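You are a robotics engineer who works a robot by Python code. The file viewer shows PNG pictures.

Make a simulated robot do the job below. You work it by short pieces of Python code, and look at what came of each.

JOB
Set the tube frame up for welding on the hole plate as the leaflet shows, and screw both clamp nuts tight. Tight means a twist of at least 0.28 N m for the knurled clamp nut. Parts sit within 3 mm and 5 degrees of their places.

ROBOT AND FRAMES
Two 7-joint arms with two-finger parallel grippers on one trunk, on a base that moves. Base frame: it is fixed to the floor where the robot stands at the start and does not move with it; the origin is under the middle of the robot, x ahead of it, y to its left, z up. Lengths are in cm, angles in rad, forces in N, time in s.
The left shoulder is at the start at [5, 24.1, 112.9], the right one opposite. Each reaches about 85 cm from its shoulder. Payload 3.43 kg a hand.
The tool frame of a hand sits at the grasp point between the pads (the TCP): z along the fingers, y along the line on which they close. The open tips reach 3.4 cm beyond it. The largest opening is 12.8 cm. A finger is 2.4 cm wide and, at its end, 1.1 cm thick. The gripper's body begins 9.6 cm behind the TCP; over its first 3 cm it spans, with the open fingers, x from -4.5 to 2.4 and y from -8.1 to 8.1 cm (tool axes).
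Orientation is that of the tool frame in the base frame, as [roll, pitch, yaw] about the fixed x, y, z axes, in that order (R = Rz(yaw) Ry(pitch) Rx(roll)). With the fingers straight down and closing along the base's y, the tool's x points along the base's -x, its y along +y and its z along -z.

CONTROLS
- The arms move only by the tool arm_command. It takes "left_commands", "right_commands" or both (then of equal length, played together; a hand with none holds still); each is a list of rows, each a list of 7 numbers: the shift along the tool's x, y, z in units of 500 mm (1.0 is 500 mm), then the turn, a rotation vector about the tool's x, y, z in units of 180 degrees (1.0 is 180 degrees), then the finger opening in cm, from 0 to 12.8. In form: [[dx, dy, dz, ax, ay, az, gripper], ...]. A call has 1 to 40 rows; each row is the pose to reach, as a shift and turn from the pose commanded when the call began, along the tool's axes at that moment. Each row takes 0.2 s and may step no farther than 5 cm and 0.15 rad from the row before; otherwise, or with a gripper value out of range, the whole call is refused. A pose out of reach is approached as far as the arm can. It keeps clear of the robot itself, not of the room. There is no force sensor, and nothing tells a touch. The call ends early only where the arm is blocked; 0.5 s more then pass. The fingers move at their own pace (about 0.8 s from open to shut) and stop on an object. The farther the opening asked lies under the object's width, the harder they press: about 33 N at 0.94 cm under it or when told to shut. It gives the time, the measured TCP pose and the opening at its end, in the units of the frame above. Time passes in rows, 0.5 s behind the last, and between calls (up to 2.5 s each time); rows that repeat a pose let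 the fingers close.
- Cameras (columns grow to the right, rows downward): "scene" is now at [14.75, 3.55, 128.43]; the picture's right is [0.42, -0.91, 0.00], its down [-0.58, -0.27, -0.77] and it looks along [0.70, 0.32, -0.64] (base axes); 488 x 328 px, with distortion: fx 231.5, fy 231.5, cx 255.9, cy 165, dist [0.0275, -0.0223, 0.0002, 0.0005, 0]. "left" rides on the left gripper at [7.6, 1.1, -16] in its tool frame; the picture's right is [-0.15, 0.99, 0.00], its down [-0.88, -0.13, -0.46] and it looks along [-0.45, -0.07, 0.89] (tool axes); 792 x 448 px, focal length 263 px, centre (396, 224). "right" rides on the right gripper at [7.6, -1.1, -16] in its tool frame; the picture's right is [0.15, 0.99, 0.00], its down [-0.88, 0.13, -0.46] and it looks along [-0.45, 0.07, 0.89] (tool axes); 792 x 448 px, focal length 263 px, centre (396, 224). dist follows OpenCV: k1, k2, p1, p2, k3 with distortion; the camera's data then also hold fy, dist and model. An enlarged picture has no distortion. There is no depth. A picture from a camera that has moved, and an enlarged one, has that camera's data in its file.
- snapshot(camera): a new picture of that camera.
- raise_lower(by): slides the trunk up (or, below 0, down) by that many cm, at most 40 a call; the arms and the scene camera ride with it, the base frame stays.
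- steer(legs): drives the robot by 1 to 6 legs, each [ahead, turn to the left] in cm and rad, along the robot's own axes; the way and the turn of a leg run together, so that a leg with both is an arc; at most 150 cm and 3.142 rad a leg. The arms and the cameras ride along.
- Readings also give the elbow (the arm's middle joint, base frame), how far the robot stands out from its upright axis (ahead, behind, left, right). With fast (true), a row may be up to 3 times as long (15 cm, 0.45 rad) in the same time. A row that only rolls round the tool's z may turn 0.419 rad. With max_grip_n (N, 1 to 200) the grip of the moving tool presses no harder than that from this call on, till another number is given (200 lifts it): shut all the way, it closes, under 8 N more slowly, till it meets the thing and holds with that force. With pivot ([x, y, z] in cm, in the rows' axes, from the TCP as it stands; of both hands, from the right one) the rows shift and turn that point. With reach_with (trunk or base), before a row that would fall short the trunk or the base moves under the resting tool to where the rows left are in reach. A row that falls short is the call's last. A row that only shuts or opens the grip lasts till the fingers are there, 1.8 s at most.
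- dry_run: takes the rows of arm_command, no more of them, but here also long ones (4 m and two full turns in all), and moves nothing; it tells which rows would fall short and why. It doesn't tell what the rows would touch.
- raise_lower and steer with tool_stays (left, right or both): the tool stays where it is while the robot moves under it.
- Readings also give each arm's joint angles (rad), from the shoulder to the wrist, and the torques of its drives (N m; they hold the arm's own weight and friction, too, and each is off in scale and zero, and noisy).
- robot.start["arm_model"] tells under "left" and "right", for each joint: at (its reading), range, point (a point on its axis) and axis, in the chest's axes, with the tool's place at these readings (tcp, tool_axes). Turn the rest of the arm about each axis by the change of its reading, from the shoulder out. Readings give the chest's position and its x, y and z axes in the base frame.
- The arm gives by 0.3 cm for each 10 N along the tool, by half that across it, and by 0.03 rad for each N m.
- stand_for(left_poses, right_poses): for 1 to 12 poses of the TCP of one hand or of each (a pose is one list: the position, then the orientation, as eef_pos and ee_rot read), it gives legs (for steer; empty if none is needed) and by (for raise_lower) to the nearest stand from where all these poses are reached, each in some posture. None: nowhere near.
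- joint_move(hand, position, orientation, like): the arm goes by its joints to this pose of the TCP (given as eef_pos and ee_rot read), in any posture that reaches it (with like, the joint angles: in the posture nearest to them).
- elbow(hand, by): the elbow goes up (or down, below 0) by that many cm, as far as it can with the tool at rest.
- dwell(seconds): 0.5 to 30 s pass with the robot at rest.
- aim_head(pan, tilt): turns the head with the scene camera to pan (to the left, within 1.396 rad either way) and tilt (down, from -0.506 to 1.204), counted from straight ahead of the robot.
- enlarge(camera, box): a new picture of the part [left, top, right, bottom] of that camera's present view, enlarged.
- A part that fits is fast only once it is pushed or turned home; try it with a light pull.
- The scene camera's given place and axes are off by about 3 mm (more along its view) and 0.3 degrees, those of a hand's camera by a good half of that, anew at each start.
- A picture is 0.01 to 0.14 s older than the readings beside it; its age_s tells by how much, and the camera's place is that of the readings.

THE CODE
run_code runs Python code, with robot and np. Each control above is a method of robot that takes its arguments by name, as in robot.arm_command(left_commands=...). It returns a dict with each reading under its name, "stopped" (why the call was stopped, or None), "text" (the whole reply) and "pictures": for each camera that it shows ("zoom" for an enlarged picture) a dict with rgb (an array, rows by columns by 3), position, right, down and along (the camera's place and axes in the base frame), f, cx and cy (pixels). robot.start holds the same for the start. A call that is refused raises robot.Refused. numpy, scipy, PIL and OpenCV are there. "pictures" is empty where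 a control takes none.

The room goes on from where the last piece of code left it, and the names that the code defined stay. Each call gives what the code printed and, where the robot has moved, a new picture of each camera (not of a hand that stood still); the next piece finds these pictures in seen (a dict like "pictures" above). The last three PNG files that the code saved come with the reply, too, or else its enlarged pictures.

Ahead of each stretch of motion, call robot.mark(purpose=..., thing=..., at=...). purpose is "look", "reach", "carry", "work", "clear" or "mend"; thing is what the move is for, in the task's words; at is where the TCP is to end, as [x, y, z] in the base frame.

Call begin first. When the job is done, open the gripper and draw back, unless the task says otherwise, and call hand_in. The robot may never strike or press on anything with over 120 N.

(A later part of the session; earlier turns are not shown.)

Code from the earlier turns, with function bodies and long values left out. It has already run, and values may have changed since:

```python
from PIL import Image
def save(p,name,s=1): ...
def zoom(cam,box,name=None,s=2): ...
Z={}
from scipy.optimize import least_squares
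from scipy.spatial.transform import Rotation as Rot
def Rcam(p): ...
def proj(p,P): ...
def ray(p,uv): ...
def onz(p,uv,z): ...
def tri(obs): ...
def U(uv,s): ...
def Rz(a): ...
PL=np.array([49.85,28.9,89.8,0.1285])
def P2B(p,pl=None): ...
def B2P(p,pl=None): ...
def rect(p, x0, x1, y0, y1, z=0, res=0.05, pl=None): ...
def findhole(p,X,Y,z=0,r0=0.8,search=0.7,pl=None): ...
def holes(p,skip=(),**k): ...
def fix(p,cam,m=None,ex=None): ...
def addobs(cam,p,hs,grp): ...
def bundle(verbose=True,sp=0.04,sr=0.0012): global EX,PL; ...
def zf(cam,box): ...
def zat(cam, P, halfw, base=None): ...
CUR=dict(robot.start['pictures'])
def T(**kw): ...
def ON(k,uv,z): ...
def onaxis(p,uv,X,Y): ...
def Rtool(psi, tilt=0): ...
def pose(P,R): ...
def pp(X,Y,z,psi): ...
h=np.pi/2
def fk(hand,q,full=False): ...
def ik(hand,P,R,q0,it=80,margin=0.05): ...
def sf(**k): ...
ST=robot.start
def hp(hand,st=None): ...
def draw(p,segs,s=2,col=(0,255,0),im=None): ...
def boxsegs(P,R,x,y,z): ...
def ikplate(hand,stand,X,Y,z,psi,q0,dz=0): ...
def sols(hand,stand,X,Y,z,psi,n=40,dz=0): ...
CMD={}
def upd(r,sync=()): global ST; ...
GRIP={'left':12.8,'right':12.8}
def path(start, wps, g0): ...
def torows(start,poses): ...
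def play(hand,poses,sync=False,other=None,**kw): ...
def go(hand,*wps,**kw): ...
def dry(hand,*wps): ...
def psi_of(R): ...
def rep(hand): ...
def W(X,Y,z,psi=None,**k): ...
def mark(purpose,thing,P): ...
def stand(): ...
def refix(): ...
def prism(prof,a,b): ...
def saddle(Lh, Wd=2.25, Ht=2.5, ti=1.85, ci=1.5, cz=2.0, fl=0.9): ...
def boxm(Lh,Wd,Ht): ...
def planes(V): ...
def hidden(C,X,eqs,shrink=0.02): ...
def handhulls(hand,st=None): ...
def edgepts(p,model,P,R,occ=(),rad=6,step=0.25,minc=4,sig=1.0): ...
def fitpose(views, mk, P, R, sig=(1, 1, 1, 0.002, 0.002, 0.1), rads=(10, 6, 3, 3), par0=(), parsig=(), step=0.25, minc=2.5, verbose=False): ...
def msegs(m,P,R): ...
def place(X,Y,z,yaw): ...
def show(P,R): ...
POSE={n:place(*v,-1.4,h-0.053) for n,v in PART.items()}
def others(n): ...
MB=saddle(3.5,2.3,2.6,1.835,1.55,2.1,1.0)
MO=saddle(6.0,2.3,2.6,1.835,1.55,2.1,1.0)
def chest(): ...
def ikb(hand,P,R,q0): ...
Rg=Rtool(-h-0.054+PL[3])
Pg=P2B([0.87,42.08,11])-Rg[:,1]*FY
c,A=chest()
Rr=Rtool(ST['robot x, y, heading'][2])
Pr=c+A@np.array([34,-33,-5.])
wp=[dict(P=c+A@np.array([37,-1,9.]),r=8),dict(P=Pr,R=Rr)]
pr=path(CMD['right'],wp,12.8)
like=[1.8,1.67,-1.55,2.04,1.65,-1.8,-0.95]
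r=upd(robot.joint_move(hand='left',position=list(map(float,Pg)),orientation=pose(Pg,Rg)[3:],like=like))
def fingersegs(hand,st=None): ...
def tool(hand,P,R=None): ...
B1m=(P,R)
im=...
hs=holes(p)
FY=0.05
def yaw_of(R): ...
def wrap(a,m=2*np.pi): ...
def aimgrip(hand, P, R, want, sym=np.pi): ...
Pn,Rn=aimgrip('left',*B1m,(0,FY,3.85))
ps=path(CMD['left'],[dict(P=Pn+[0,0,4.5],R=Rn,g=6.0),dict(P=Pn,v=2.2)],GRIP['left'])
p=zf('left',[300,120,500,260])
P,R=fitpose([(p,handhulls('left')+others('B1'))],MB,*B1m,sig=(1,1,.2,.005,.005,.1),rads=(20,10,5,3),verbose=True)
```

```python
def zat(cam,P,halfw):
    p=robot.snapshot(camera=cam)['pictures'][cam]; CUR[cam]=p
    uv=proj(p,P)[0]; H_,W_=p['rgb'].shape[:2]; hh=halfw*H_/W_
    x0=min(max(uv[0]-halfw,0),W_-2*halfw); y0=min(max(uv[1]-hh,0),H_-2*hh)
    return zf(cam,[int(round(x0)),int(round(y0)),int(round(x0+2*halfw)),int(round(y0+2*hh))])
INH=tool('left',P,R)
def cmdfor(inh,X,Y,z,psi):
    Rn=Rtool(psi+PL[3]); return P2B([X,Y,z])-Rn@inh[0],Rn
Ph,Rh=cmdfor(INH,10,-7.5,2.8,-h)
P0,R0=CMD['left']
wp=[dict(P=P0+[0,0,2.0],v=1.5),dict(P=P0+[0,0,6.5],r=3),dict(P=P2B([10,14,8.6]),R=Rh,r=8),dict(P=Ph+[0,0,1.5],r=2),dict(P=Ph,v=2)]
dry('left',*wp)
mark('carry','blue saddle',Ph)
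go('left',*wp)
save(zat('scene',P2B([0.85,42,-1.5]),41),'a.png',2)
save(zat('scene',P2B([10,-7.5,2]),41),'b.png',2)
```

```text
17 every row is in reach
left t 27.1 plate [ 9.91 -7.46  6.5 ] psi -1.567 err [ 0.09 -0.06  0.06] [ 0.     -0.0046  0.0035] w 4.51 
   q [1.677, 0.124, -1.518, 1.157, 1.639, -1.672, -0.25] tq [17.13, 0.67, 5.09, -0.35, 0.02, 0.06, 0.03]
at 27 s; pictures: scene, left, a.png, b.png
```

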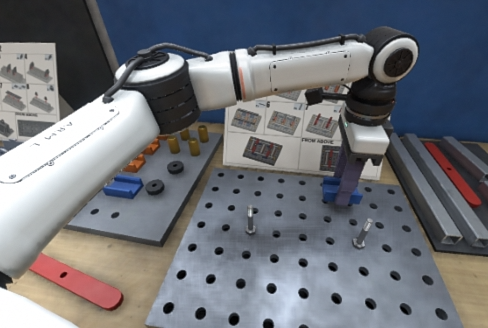

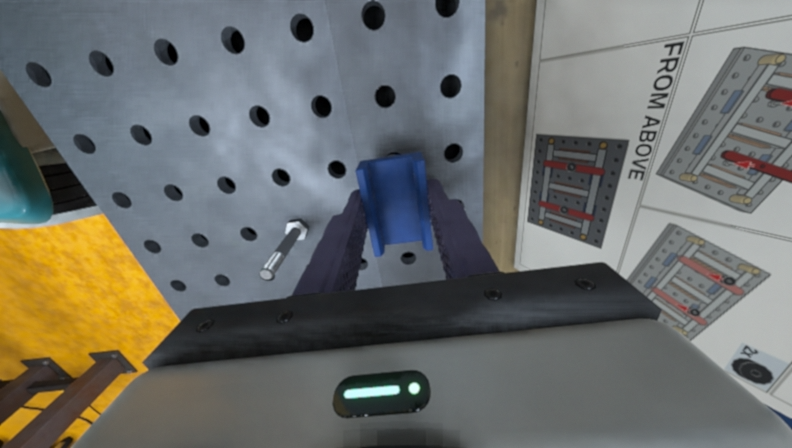

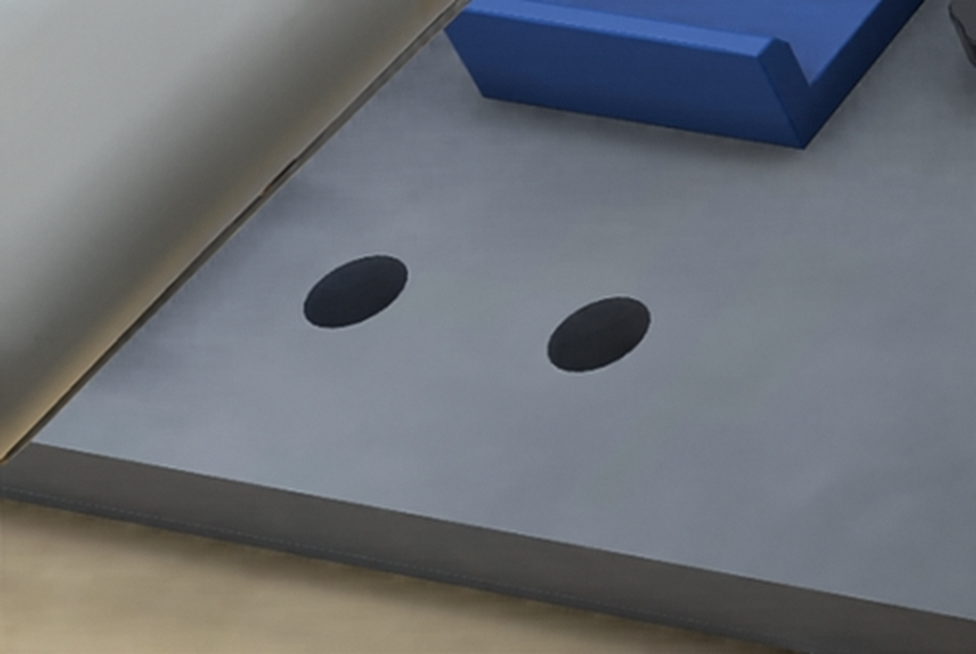

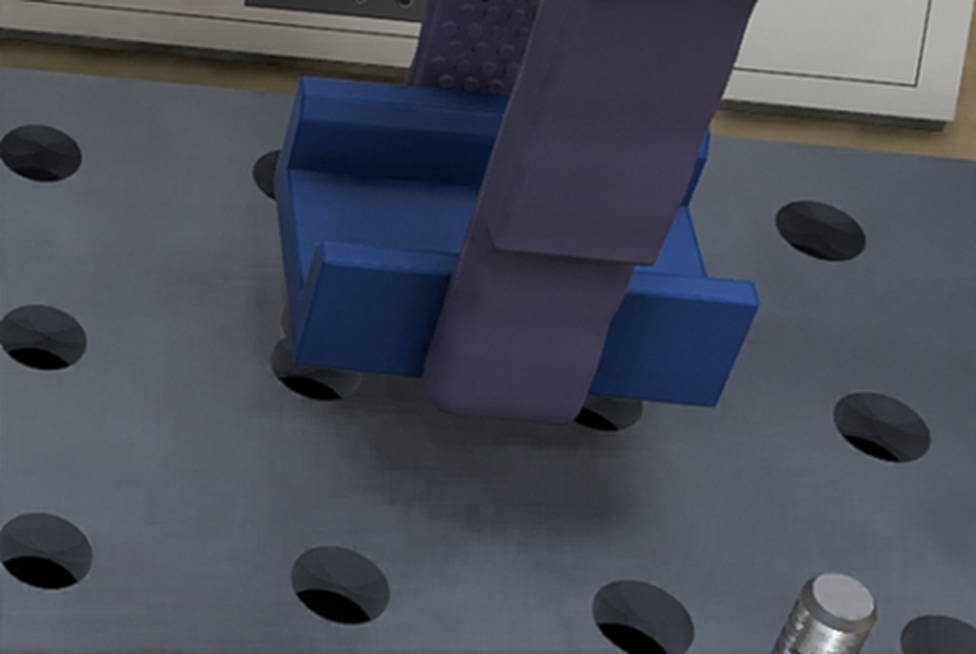

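```python
def solvecam(ps,hss,cam,sp=0.3,sr=0.01):
    def f(x):
        r=[]
        for p,hs in zip(ps,hss):
            if not hs: continue
            q=fix(p['raw'],cam,None,x); r.append(((proj(q,P2B([[5*a[0],5*a[1],0] for a in hs]))-np.array([a[2] for a in hs]))/0.4).ravel())
        return np.concatenate(r+[x/np.array([sp]*3+[sr]*3)])
    s=least_squares(f,np.zeros(6),loss='soft_l1',x_scale=[1,1,1,.02,.02,.02]); return s.x,np.sqrt(np.mean(s.fun[:-6]**2))*0.4
USED=set()
def locate(cam,boxes,grp=None):
    ps=[zf(cam,b) for b in boxes]; ex=np.zeros(6)
    hss=[holes(p,skip=USED) for p in ps]; n=sum(map(len,hss))
    if n<3: print('few holes',n); return np.zeros(6)
    ex,rms=solvecam(ps,hss,cam)
    hss=[holes(fix(p['raw'],cam,None,ex),skip=USED,search=0.25) for p in ps]; ex,rms=solvecam(ps,hss,cam)
    print(cam,'holes',[len(x) for x in hss],'rms',round(rms,2),'ex',ex.round(3))
    if grp:
        for p,hs in zip(ps,hss):
            if hs: addobs(cam,p['raw'],hs,grp)
    return ex
def zx(cam,box,ex): return fix(zoom(cam,box),cam,None,ex)
exL=locate('left',[[100,0,520,290]],'left5'); exS=locate('scene',[[190,160,440,328]],'scene5')
p=zx('left',[310,135,490,275],exL)
Pt,Rt=hp('left'); P0=Pt+Rt@INH[0]; R0=Rt@INH[1]
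P,R=fitpose([(p,handhulls('left'))],MB,P0,R0,sig=(1,1,.3,.01,.01,.1),rads=(20,10,5,3),verbose=True); print('hand',show(P,R))
ps=fix(zat('scene',P,41)['raw'],'scene',None,exS)
P2,R2=fitpose([(ps,handhulls('left'))],MB,P,R,sig=(.3,.3,.3,.01,.01,.1),rads=(8,5,3),verbose=True); print('scene',show(P2,R2))
P3,R3=fitpose([(p,handhulls('left')),(ps,handhulls('left'))],MB,P,R,sig=(1,1,1,.03,.03,.1),rads=(8,5,3),verbose=True); print('both',show(P3,R3))
Image.fromarray(draw(p,msegs(MB,P3,R3),2)).save('a.png'); Image.fromarray(draw(ps,msegs(MB,P3,R3)+fingersegs('left'),2.5)).save('b.png')
save(zf('left',[300,0,480,120]),'c.png',1.5)
```

```text
left holes [22] rms 0.06 ex [-0.073 -0.007 -0.013 -0.001 -0.001 -0.001]
scene holes [47] rms 0.1 ex [-0.054  0.039 -0.005  0.001  0.    -0.   ]
  n [210] med 0.34 x [-0.21   0.055 -0.345 -0.004 -0.003  0.002] sd [0.007 0.011 0.024 0.005 0.004 0.001]
hand [ 9.904 -7.478  2.519] yaw 1.5805 up [-0.0079  0.0061]
  n [147] med 0.33 x [-0.002 -0.014 -0.006  0.001  0.001 -0.005] sd [0.063 0.013 0.058 0.004 0.004 0.004]
scene [ 9.9   -7.491  2.513] yaw 1.5755 up [-0.0073  0.0048]
  n [211, 147] med 0.35 x [-0.001 -0.007 -0.005  0.002  0.    -0.001] sd [0.006 0.005 0.009 0.003 0.003 0.001]
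both [ 9.903 -7.484  2.514] yaw 1.5798 up [-0.0077  0.0037]
at 27 s; pictures: a.png, b.png, c.png
```

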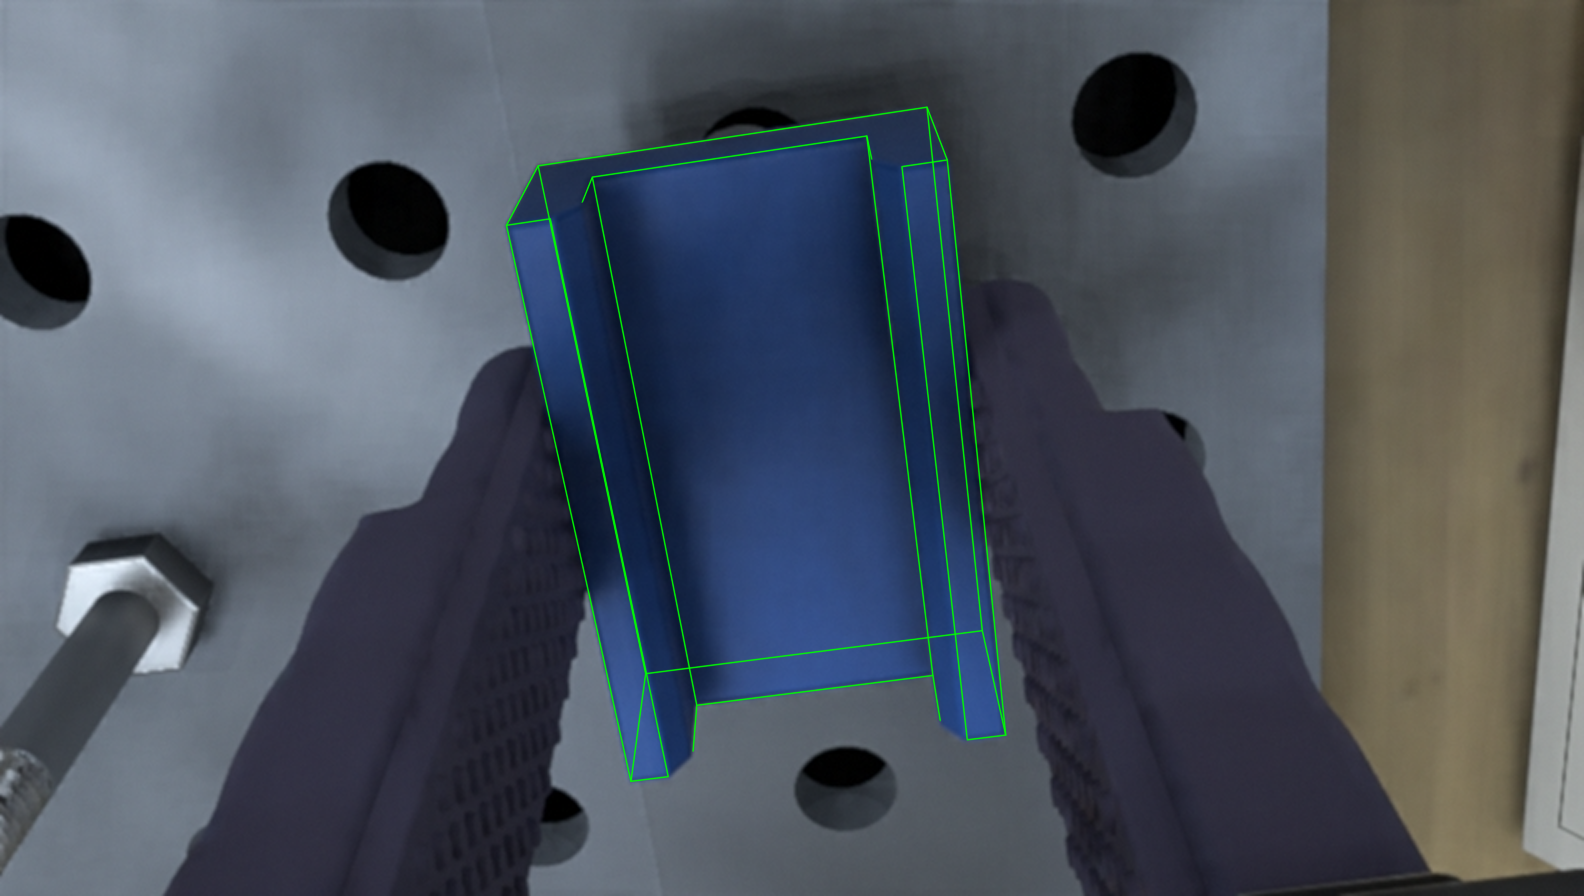

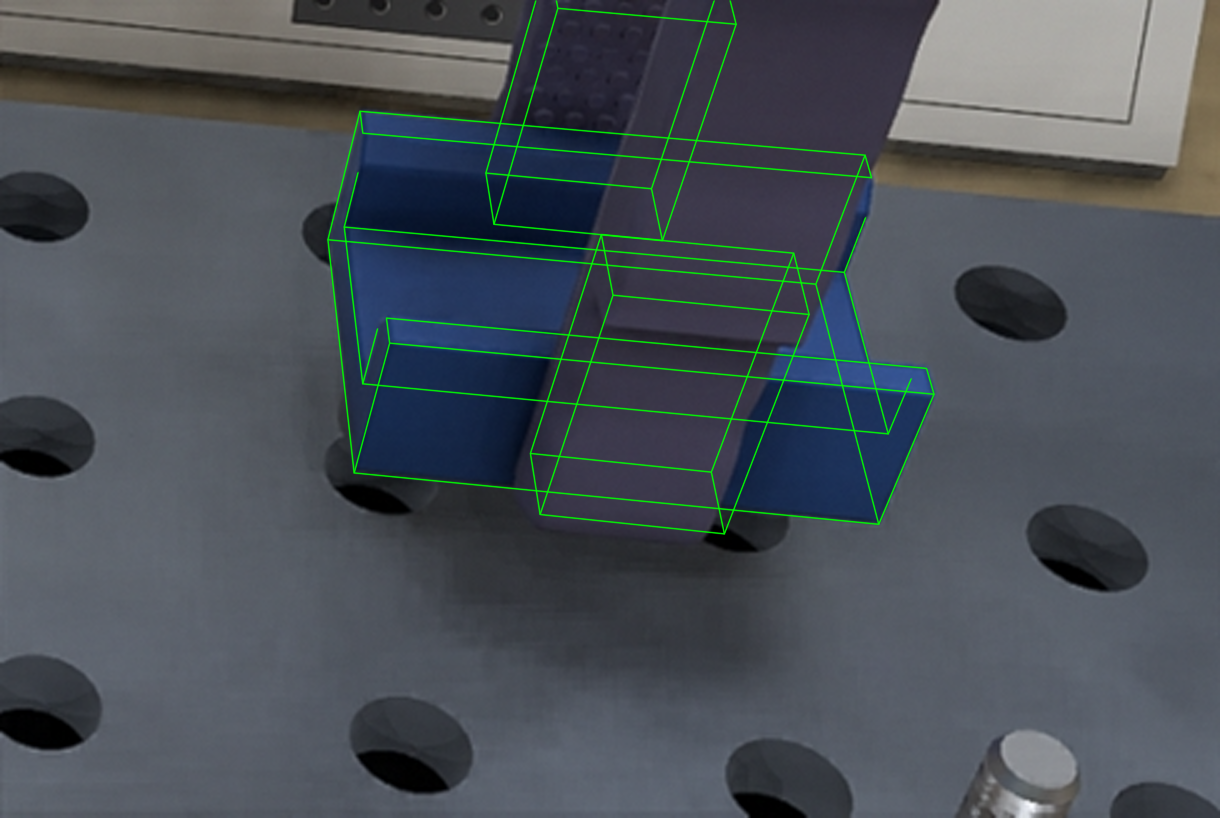

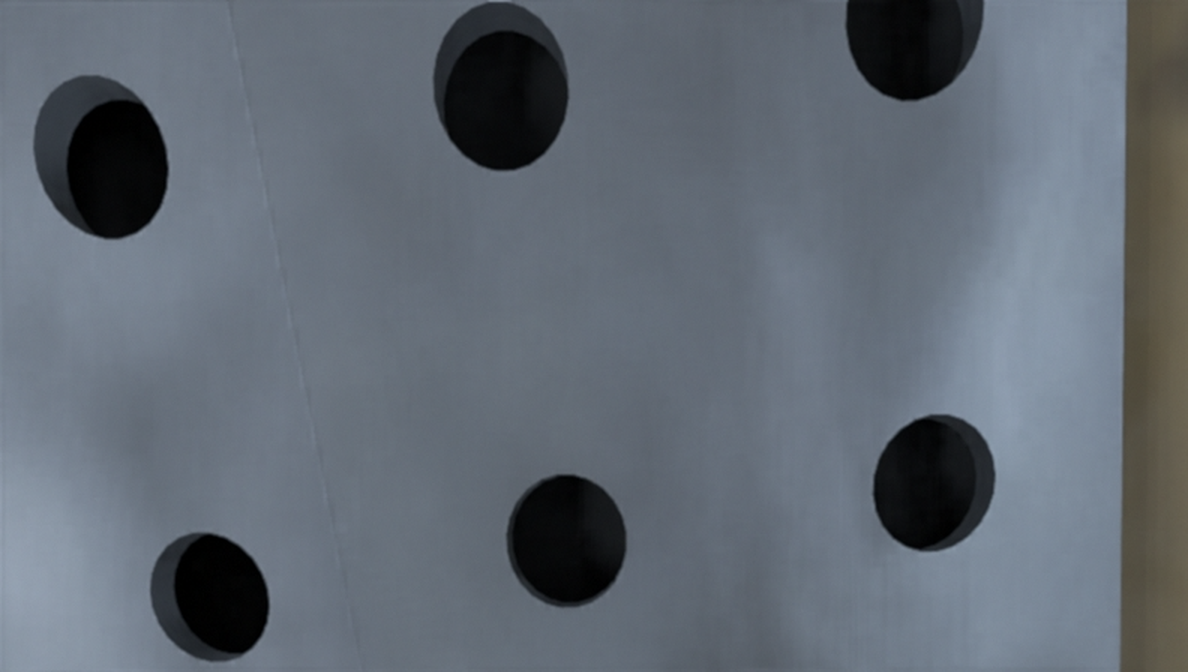

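```python
def aimpart(hand,P,R,Pt,Rt,tilt=1.0):
    Pc,Rc=CMD[hand]; rv=Rot.from_matrix(Rt@R.T).as_rotvec(); rv[:2]*=tilt; D=Rot.from_rotvec(rv).as_matrix()
    return Pt+D@(Pc-P),D@Rc
def near(R,X,Y,z,yaw,sym=np.pi):
    y=yaw_of(R)+wrap(yaw+PL[3]-yaw_of(R),sym); return P2B([X,Y,z]),Rz(y)
def measure(hand,M,inh,boxes=([100,0,520,290],),box=(310,135,490,275),scene=True,occ=(),img=True,sbox=(190,160,440,328),grp=None,sig=(1,1,.5,.02,.02,.1),hw=41,rads=(20,10,5,3)):
    ex=locate(hand,boxes,grp); p=zx(hand,list(box),ex); Pt,Rt=hp(hand); oc=handhulls(hand)+list(occ)
    P,R=fitpose([(p,oc)],M,Pt+Rt@inh[0],Rt@inh[1],sig=sig,rads=rads); v=[(p,oc)]; print(' hand ',show(P,R))
    if scene:
        exs=locate('scene',[list(sbox)]); ps=fix(zat('scene',P,hw)['raw'],'scene',None,exs); v.append((ps,oc))
        P,R=fitpose(v,M,P,R,sig=sig,rads=(6,4,3),verbose=True); print(' both ',show(P,R))
    if img:
        a=draw(p,msegs(M,P,R),1)
        if scene: b=draw(ps,msegs(M,P,R),448/ps['rgb'].shape[0])[:448]; a=np.hstack([a[:b.shape[0]],b])
        Image.fromarray(a).save('a.png')
    return P,R
INH=tool('left',P3,R3)
Pn,Rn=aimpart('left',P3,R3,*near(R3,10,-7.5,1.6,h))
mark('carry','blue saddle',Pn)
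go('left',dict(P=Pn,R=Rn,v=1))
P,R=measure('left',MB,INH)
```

```text
left t 27.8 plate [ 9.82 -7.51  5.52] psi -1.575 err [-0.13 -0.08 -0.  ] [-0.0057  0.0009  0.0045] w 4.51 
   q [1.662, 0.12, -1.52, 1.147, 1.635, -1.665, -0.267] tq [17.67, -0.07, 5.16, -0.48, -0.03, 0.07, -0.02]
left holes [21] rms 0.05 ex [-0.051 -0.124 -0.05   0.001 -0.001 -0.   ]
 hand  [ 9.903 -7.582  1.747] yaw 1.5708 up [0.0034 0.0079]
scene holes [47] rms 0.09 ex [-0.023  0.043 -0.009  0.001 -0.     0.   ]
  n [203, 147] med 0.35 x [ 0.001 -0.011 -0.004  0.005 -0.    -0.001] sd [0.007 0.006 0.009 0.003 0.003 0.001]
 both  [ 9.903 -7.593  1.743] yaw 1.5698 up [0.0026 0.0032]
at 28 s; pictures: scene, left, a.png
```

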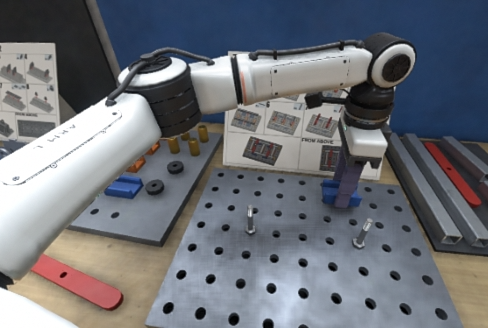

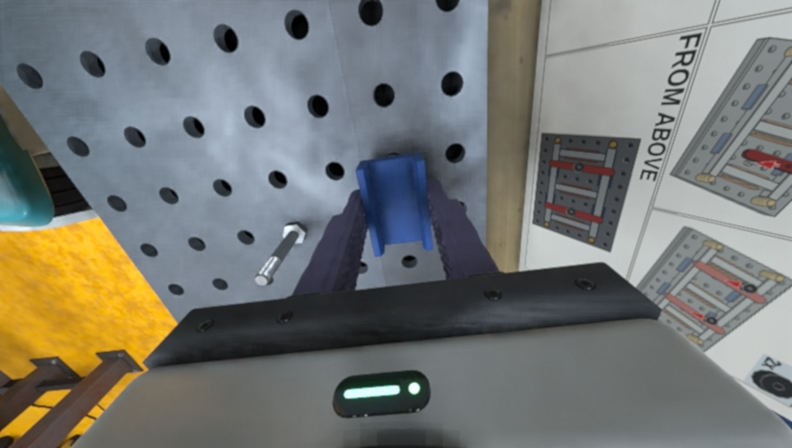

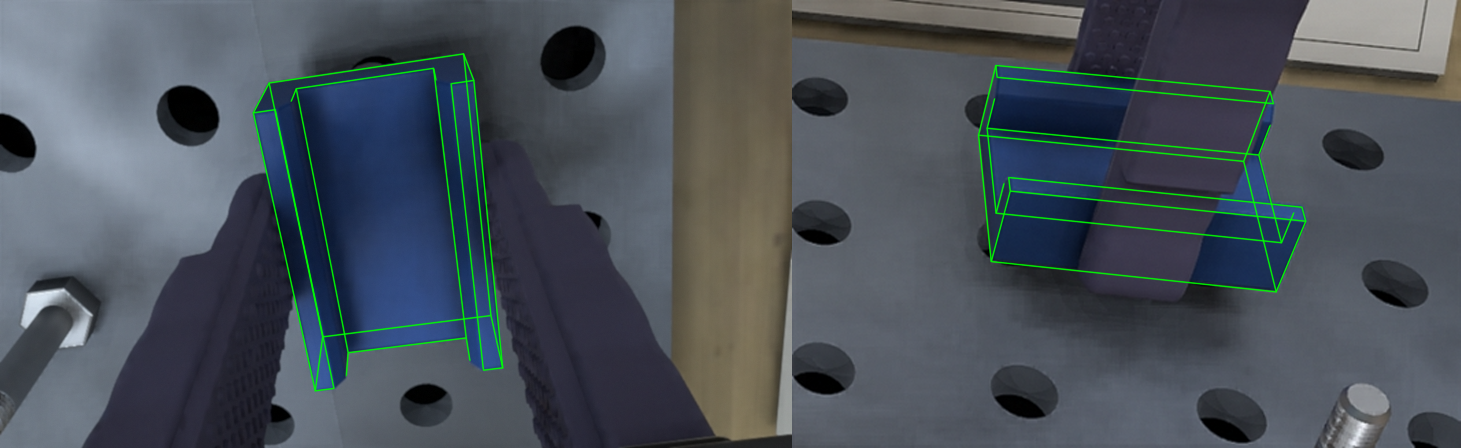

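```python
Pn,Rn=aimpart('left',P,R,*near(R,10,-7.5,0.75,h),tilt=0)
mark('work','blue saddle',Pn)
go('left',dict(P=np.r_[Pn[:2],CMD['left'][0][2]-0.15],R=Rn,v=.5),dict(P=Pn,v=0.5))
P,R=measure('left',MB,INH)
```

```text
left t 28.9 plate [10.01 -7.45  4.57] psi -1.575 err [-0.03 -0.12  0.04] [0.0014 0.0038 0.0035] w 4.51 
   q [1.646, 0.115, -1.527, 1.133, 1.625, -1.658, -0.276] tq [18.29, 1.74, 4.74, -0.4, -0.43, 0.02, 0.0]
left holes [20] rms 0.06 ex [-0.078 -0.113 -0.084  0.001  0.    -0.001]
 hand  [10.052 -7.501  0.744] yaw 1.5709 up [ 0.0119 -0.0041]
scene holes [47] rms 0.09 ex [-0.03   0.036 -0.007  0.001  0.    -0.   ]
  n [213, 144] med 0.34 x [ 0.002 -0.016 -0.03  -0.001 -0.002 -0.   ] sd [0.007 0.005 0.009 0.003 0.003 0.001]
 both  [10.053 -7.516  0.714] yaw 1.5705 up [ 0.0105 -0.0029]
at 29 s; pictures: scene, left, a.png
```

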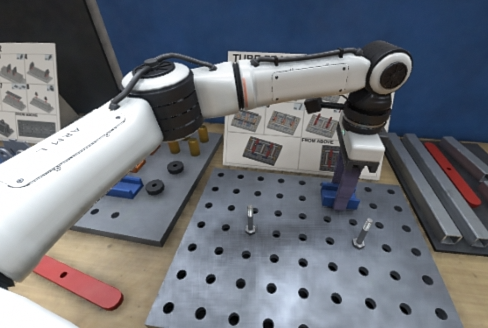

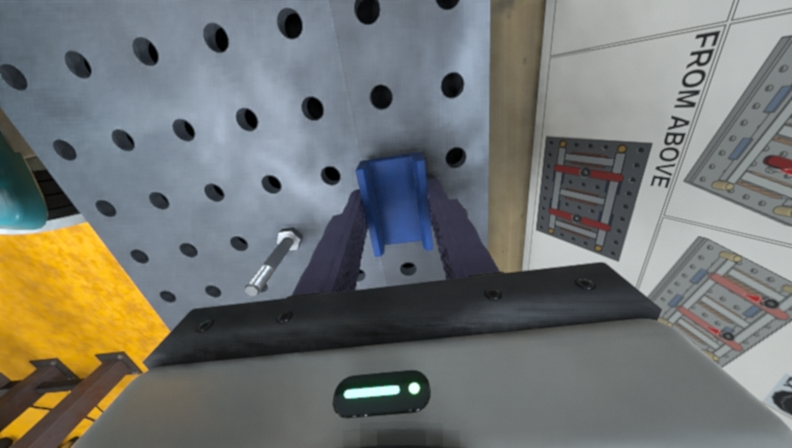

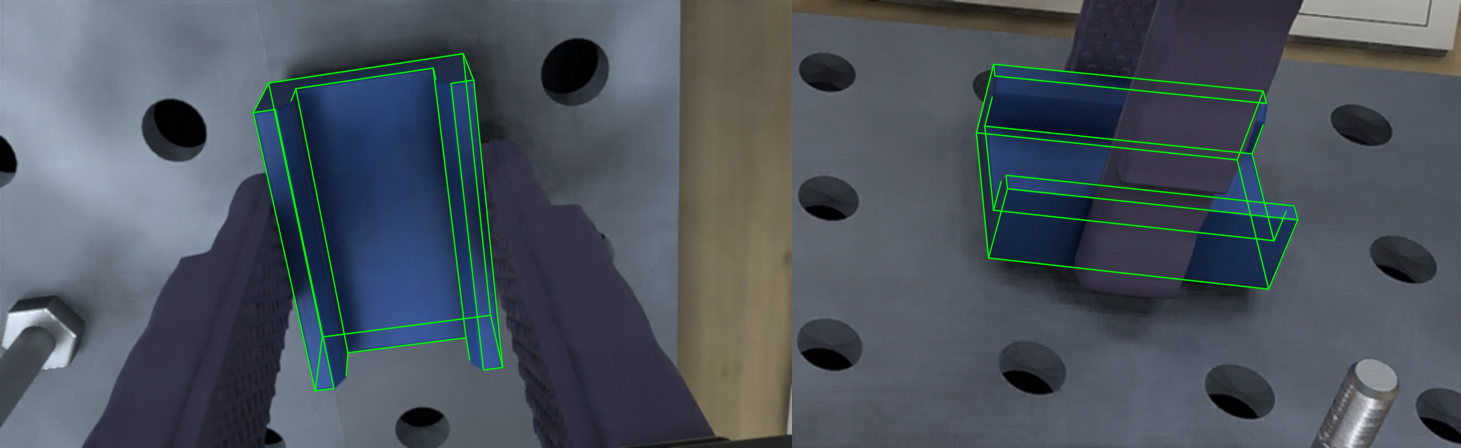

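```python
Pn,Rn=aimpart('left',P,R,*near(R,10,-7.5,-0.45,h),tilt=0.7)
mark('work','blue saddle',Pn)
go('left',dict(P=Pn,R=Rn,v=0.5))
P,R=measure('left',MB,INH)
```

```text
left t 29.6 plate [10.   -7.49  3.81] psi -1.574 err [ 0.04 -0.18  0.44] [-0.0007  0.0022  0.0042] w 4.54 
   q [1.632, 0.126, -1.531, 1.157, 1.609, -1.639, -0.264] tq [14.69, 1.05, 2.62, -0.67, -0.44, -0.63, 0.02]
left holes [19] rms 0.06 ex [-0.071 -0.139 -0.012  0.002 -0.    -0.001]
 hand  [10.041 -7.496 -0.039] yaw 1.5704 up [0.0025 0.0002]
scene holes [47] rms 0.09 ex [-0.023  0.043  0.008  0.001  0.     0.   ]
  n [215, 146] med 0.29 x [-0.    -0.01  -0.015  0.    -0.    -0.001] sd [0.007 0.005 0.009 0.003 0.003 0.001]
 both  [10.04  -7.506 -0.055] yaw 1.5699 up [ 0.0025 -0.0001]
at 30 s; pictures: scene, left, a.png
```

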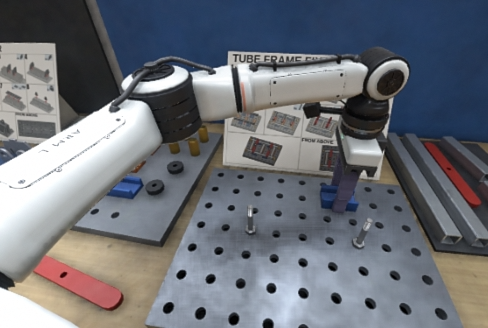

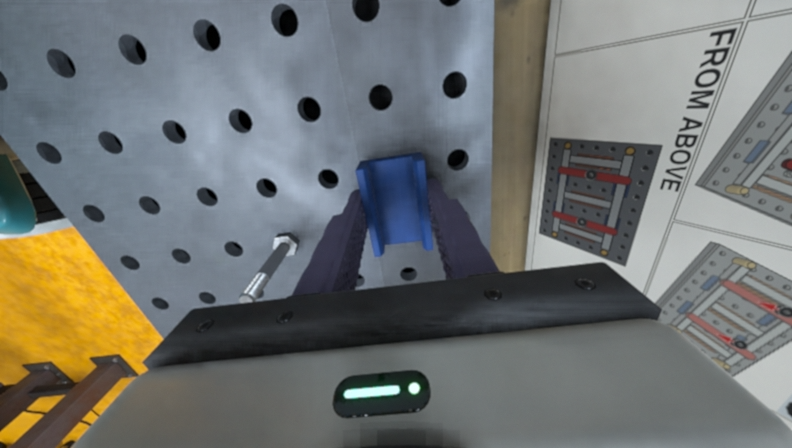

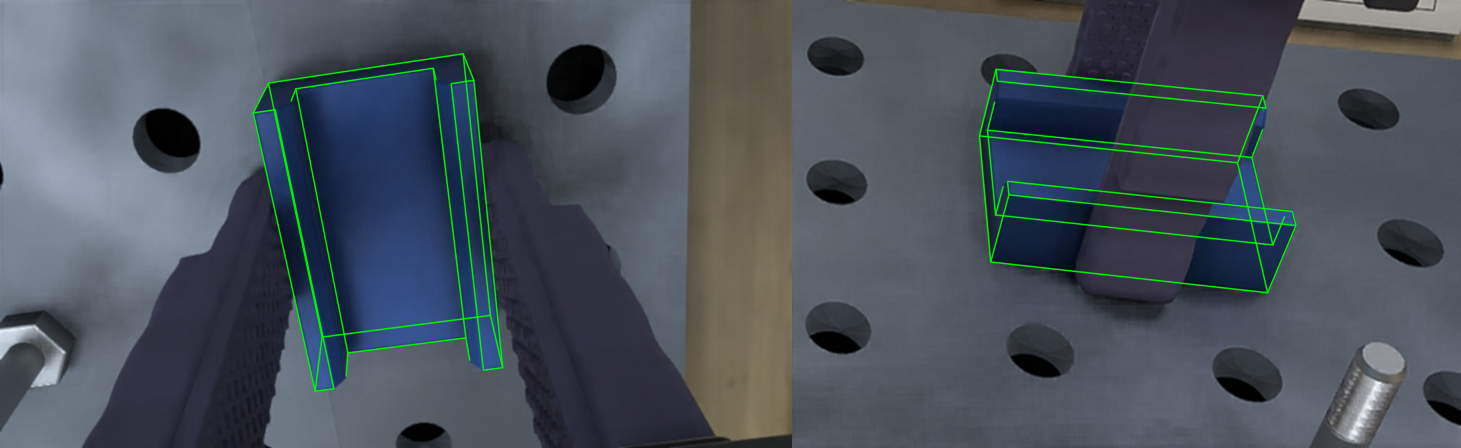

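```python
Pseat=CMD['left'][0]+[0,0,0.4]
mark('work','blue saddle',Pseat+[0,0,.3])
go('left',dict(P=Pseat+[0,0,.3],v=0.5))
P,R=measure('left',MB,INH)
```

```text
left t 30.5 plate [ 9.99 -7.45  4.17] psi -1.575 err [ 0.03 -0.14  0.1 ] [0.0023 0.0042 0.0032] w 4.53 
   q [1.635, 0.12, -1.529, 1.148, 1.613, -1.648, -0.265] tq [18.63, 0.3, 5.31, -0.75, -0.13, -0.1, -0.02]
left holes [19] rms 0.07 ex [-0.244 -0.087  0.064 -0.002  0.    -0.002]
 hand  [10.04  -7.497  0.216] yaw 1.5709 up [ 0.0055 -0.002 ]
scene holes [47] rms 0.09 ex [-0.048  0.051 -0.02   0.001  0.    -0.   ]
  n [212, 145] med 0.3 x [ 0.003 -0.016 -0.035 -0.003 -0.002 -0.   ] sd [0.007 0.005 0.01  0.003 0.003 0.001]
 both  [10.04  -7.513  0.181] yaw 1.5706 up [0.004  0.0008]
at 30 s; pictures: scene, a.png
```

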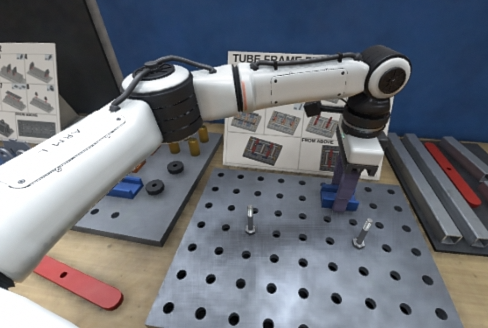

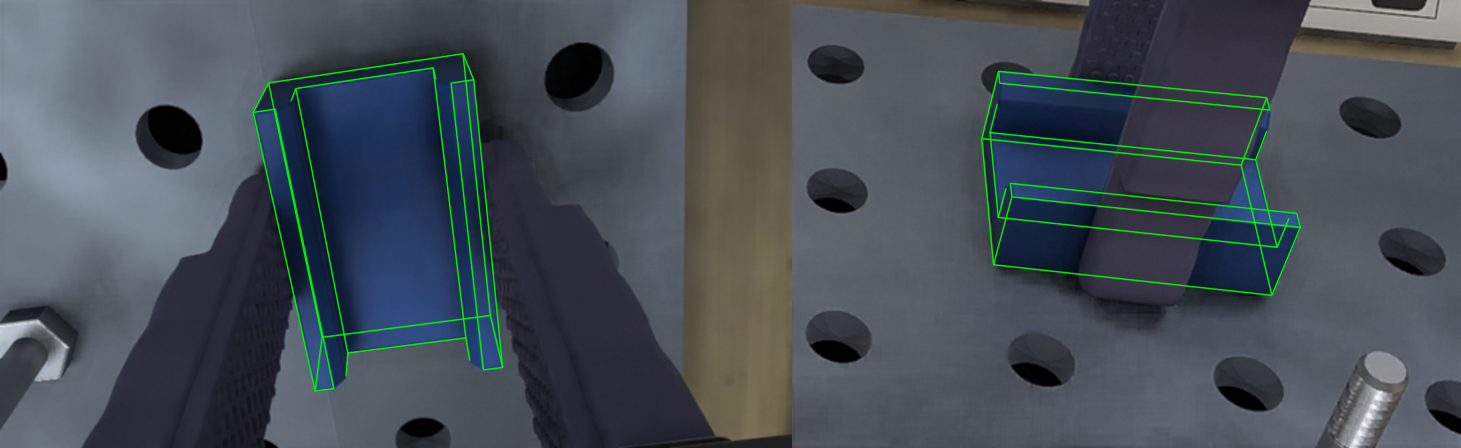

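```python
mark('work','blue saddle',Pseat)
go('left',dict(P=Pseat+[0,0,1.6],v=1.0),dict(P=Pseat+[0,0,0.15],v=0.6))
P,R=measure('left',MB,INH,scene=False,img=False)
go('left',dict(P=Pseat+[0,0,-1.2],v=0.5))
P,R=measure('left',MB,INH,scene=False,img=False)
go('left',dict(P=Pseat+[0,0,0.2],v=0.5))
P,R=measure('left',MB,INH,scene=False)
```

```text
left t 31.8 plate [ 9.89 -7.36  3.88] psi -1.575 err [-0.07 -0.04 -0.04] [-0.0017  0.0032  0.0032] w 4.53 
   q [1.642, 0.127, -1.546, 1.161, 1.625, -1.632, -0.262] tq [17.0, 0.77, 4.18, -0.59, -0.09, -0.83, -0.01]
left holes [19] rms 0.06 ex [-0.134 -0.054 -0.066 -0.    -0.001  0.   ]
 hand  [ 9.979 -7.492  0.219] yaw 1.5703 up [0.0059 0.0012]
left t 32.6 plate [ 9.96 -7.38  3.83] psi -1.573 err [-0.   -0.06  1.26] [-0.0027  0.0022  0.0052] w 4.53 
   q [1.634, 0.124, -1.545, 1.152, 1.618, -1.628, -0.265] tq [6.65, -0.86, -0.68, -0.21, -0.16, 0.33, 0.03]
left holes [19] rms 0.06 ex [-0.145 -0.003  0.071 -0.001 -0.001  0.   ]
 hand  [ 9.981 -7.495 -0.052] yaw 1.5709 up [0.0026 0.0027]
left t 33.7 plate [10.   -7.41  3.93] psi -1.573 err [ 0.04 -0.1  -0.04] [-0.0027  0.0022  0.0052] w 4.53 
   q [1.637, 0.127, -1.539, 1.162, 1.618, -1.635, -0.26] tq [18.32, 1.03, 4.5, -0.52, -0.05, -1.08, 0.0]
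left holes [19] rms 0.07 ex [-0.071 -0.044  0.026 -0.001  0.    -0.003]
 hand  [ 9.991 -7.495  0.103] yaw 1.5710 up [0.0025 0.0041]
at 34 s; pictures: scene, a.png
```

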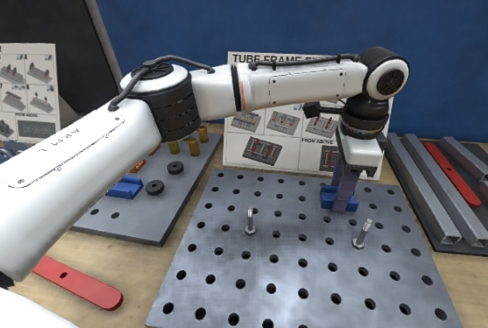

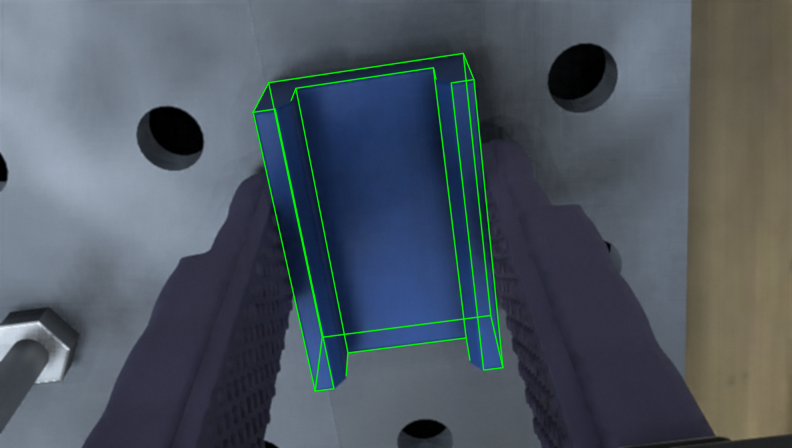

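```python
def release(hand,thing,Pseat,g,up,settle=None):
    Rn=CMD[hand][1]; mark('clear',thing,Pseat+[0,0,up])
    ps=[(Pseat,Rn,GRIP[hand])] if np.linalg.norm(Pseat-CMD[hand][0])>0.05 else []
    ps+=[(Pseat,Rn,g)]
    ps+=path((Pseat,Rn),[dict(P=Pseat+[0,0,up],v=3)],g)
    return play(hand,ps)
def pregrasp(n,zt=7.5,off=0.0):
    P,R=POSE[n]; Rg=Rtool(yaw_of(R)-np.pi); Pg=np.r_[P[:2],PL[2]+zt]-Rg[:,1]*FY+Rg[:,0]*off
    return Pg,Rg
release('left','blue saddle',Pseat+[0,0,-0.1],6.0,4.2)
USED|={(2,-1),(2,-2)}; POSE.pop('B1')
Pg,Rg=pregrasp('B3'); mark('reach','blue saddle',Pg)
go('left',dict(P=Pg,R=Rg))
def seesaddle(n,M,box=(300,100,500,260)):
    p=zf('left',list(box)); oc=handhulls('left')+others(n)
    P,R=fitpose([(p,oc)],M,POSE[n][0]+[0,0,0.1],POSE[n][1],sig=(1,1,.1,.003,.003,.1),rads=(20,10,5,3),verbose=True); print(show(P,R),tool('left',P).round(2))
    Image.fromarray(draw(p,msegs(M,P,R)+fingersegs('left'),1)).save('a.png'); return P,R
P,R=seesaddle('B3',MB)
```

```text
left t 35.6 plate [10.06 -7.27  7.89] psi -1.573 err [0.1  0.05 0.02] [-0.0027  0.0032  0.0052] w 5.99 
   q [1.691, 0.12, -1.494, 1.134, 1.644, -1.705, -0.272] tq [17.36, 0.21, 4.65, -0.51, -0.02, -0.1, -0.03]
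left t 38.9 plate [ 7.86 41.63  7.51] psi -1.620 err [ 0.03 -0.09  0.01] [-0.002  -0.0005  0.0029] w 5.99 
   q [1.676, 1.504, -1.424, 1.799, 1.639, -1.812, -1.038] tq [7.67, -1.24, 5.25, -0.1, -0.07, -0.1, -0.02]
  n [252] med 0.31 x [ 0.021 -0.022 -0.002  0.    -0.001  0.001] sd [0.007 0.011 0.034 0.003 0.003 0.002]
[ 7.9   41.693 -1.436] yaw 1.5191 up [ 0.0002 -0.0002] [0.08 0.03 8.95]
at 39 s; pictures: scene, left, a.png
```

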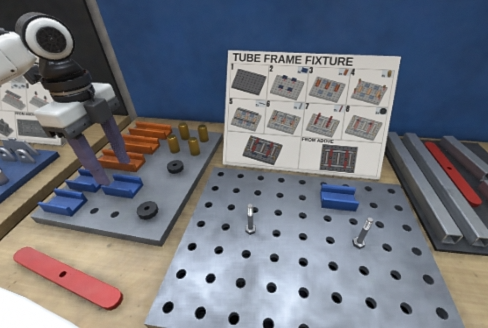

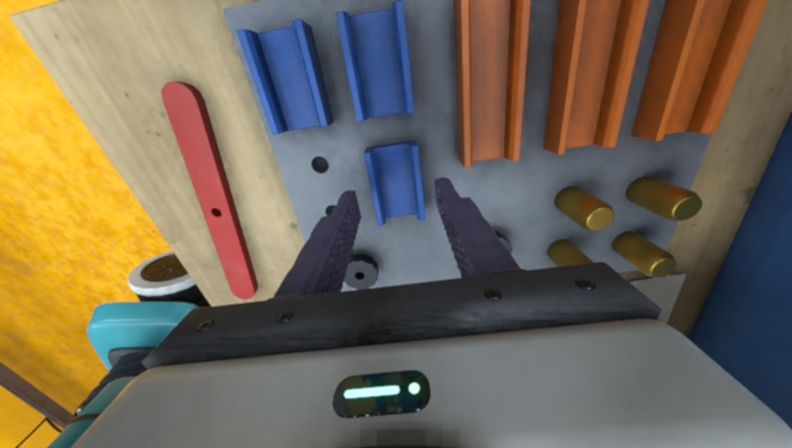

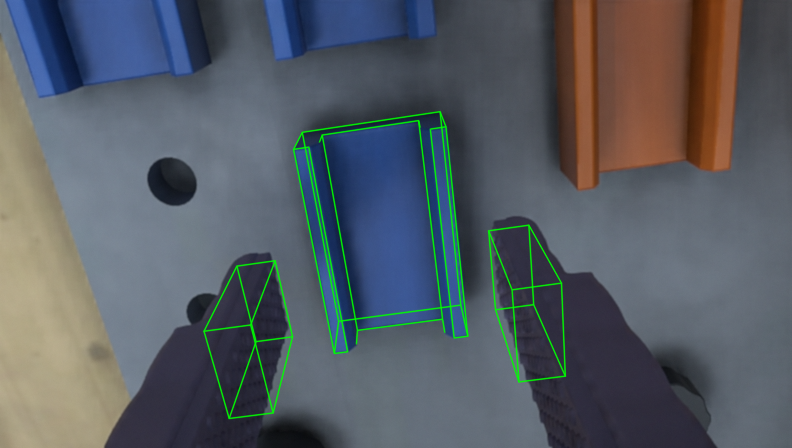

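```python
B3m=(P,R)
Z['s6']=zat('scene',P2B([6,32,0]),50); save(Z['s6'],'a.png',2.5)
Z['l6']=zf('left',[295,230,427,304]); save(Z['l6'],'b.png',1.5)
print(proj(Z['s6'],P2B([8.66,34.16,0.5]))*2.5)
```

```text
[[543.2876991  260.84194836]]
at 39 s; pictures: a.png, b.png
```

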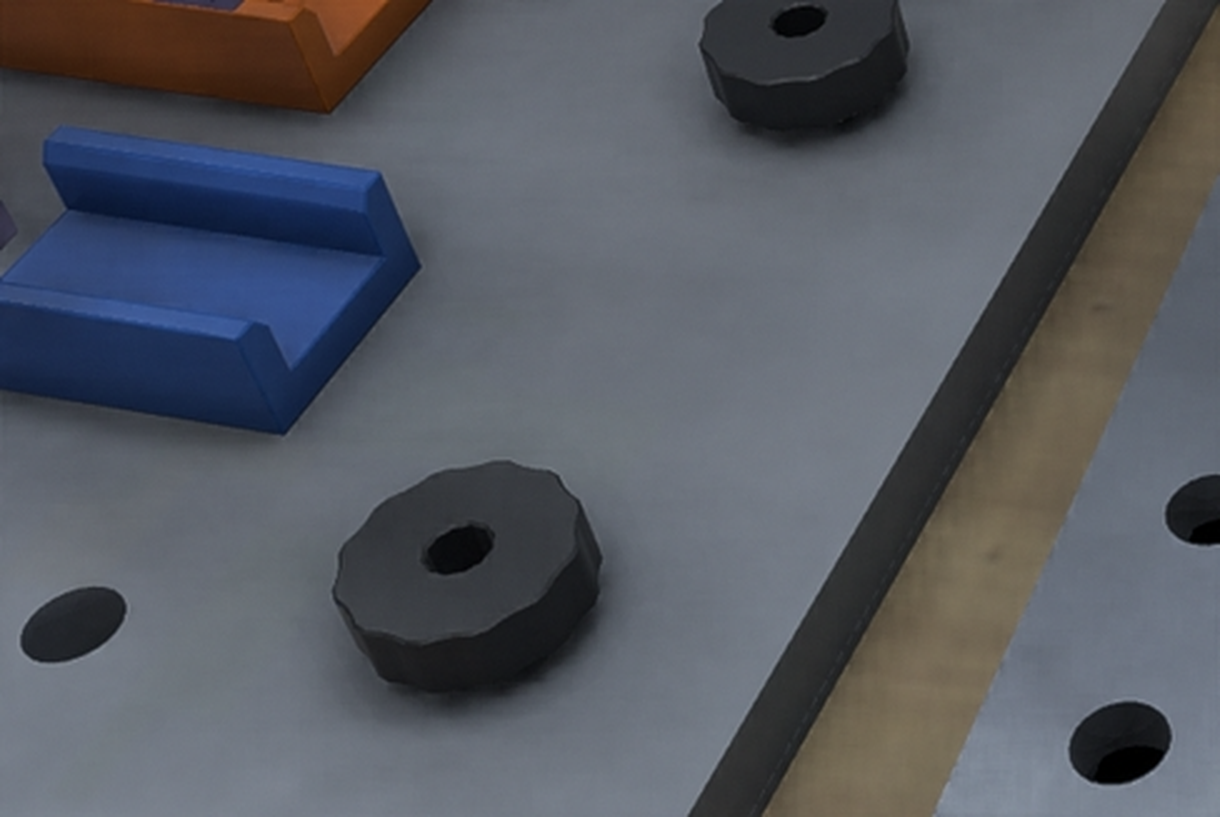

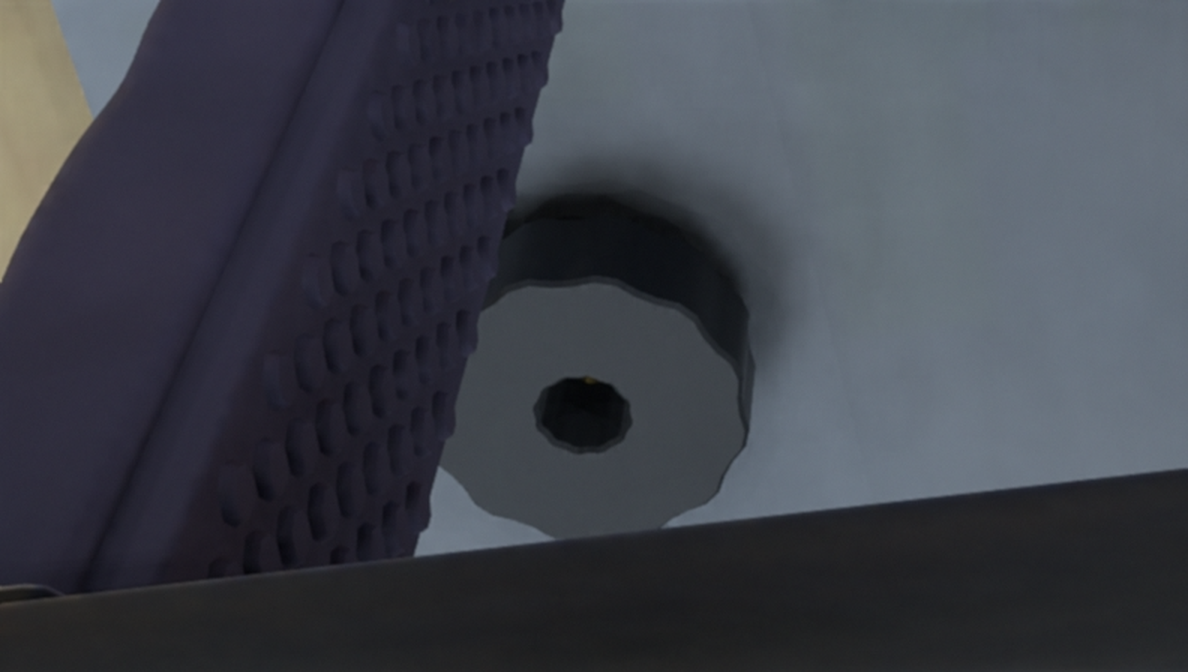

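```python
print('N1',*T(s6=(458,548),l6=(583,414)),'N2',ON('s6',(799,20),0.5))
def grab(hand,thing,P,R,want,g,gopen=None,sym=np.pi,v=2.2,**kw):
    Pn,Rn=aimgrip(hand,P,R,want,sym); mark('reach',thing,Pn); z0=CMD[hand][0][2]-Pn[2]
    ps=path(CMD[hand],[dict(P=Pn+[0,0,0.7*z0],R=Rn,g=gopen or GRIP[hand],v=v),dict(P=Pn,v=v)],GRIP[hand])
    return play(hand,ps+[(Pn,Rn,g)],**kw)
def inhand(hand,M,P,R,occ=(),box=(300,120,500,260)):
    p=zf(hand,list(box))
    P,R=fitpose([(p,handhulls(hand)+list(occ))],M,P,R,sig=(1,1,.2,.005,.005,.1),rads=(20,10,5,3),verbose=True); print(show(P,R),tool(hand,P).round(2))
    return tool(hand,P,R)
grab('left','blue saddle',*B3m,(0,0.12,3.8),3.3)
INH=inhand('left',MB,*B3m,others('B3'))
assert 4.3<ST['left_gripper_width']<4.8
Ph,Rh=cmdfor(INH,10,7.5,2.2,-h); P0,R0=CMD['left']
mark('carry','blue saddle',Ph)
go('left',dict(P=P0+[0,0,2.0],v=1.5),dict(P=P0+[0,0,6.8],r=3),dict(P=Ph+[0,0,2.6],R=Rh,r=3),dict(P=Ph,v=1.5))
POSE.pop('B3')
P,R=measure('left',MB,INH,grp='left7')
```

```text
N1 [ 1.94 32.32  0.41] [0.01 0.01] N2 [16.23 32.33  0.5 ]
left t 40.6 plate [ 7.9  41.87  2.27] psi -1.620 err [ 0.16  0.08 -0.08] [-0.0019  0.0017  0.0051] w 4.55 
   q [1.569, 1.536, -1.482, 1.833, 1.595, -1.655, -1.045] tq [6.91, 0.24, 4.8, 0.11, 0.33, -0.15, -0.05]
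  n [217] med 0.29 x [-0.008 -0.134  0.057 -0.    -0.003 -0.   ] sd [0.007 0.009 0.023 0.004 0.003 0.001]
[ 7.875 41.561 -1.379] yaw 1.5187 up [-0.0029  0.0005] [-0.3  -0.01  3.65]
left t 43.9 plate [9.94 7.76 5.73] psi -1.571 err [-0.07 -0.04 -0.12] [ 0.001   0.0016 -0.0005] w 4.56 
   q [1.648, 0.607, -1.494, 1.625, 1.642, -1.689, -0.271] tq [16.41, 0.5, 6.11, -0.08, 0.06, -0.04, 0.05]
left holes [22] rms 0.06 ex [-0.015 -0.091  0.107  0.001 -0.002 -0.002]
 hand  [9.992 7.485 2.031] yaw 1.5720 up [-0.0019  0.0008]
scene holes [43] rms 0.1 ex [-0.034  0.034 -0.014  0.001  0.    -0.   ]
  n [210, 138] med 0.27 x [-0.005  0.009 -0.021  0.006  0.001 -0.001] sd [0.006 0.006 0.008 0.003 0.003 0.001]
 both  [9.988 7.494 2.01 ] yaw 1.5708 up [-0.0013 -0.0054]
at 44 s; pictures: scene, left, a.png
```

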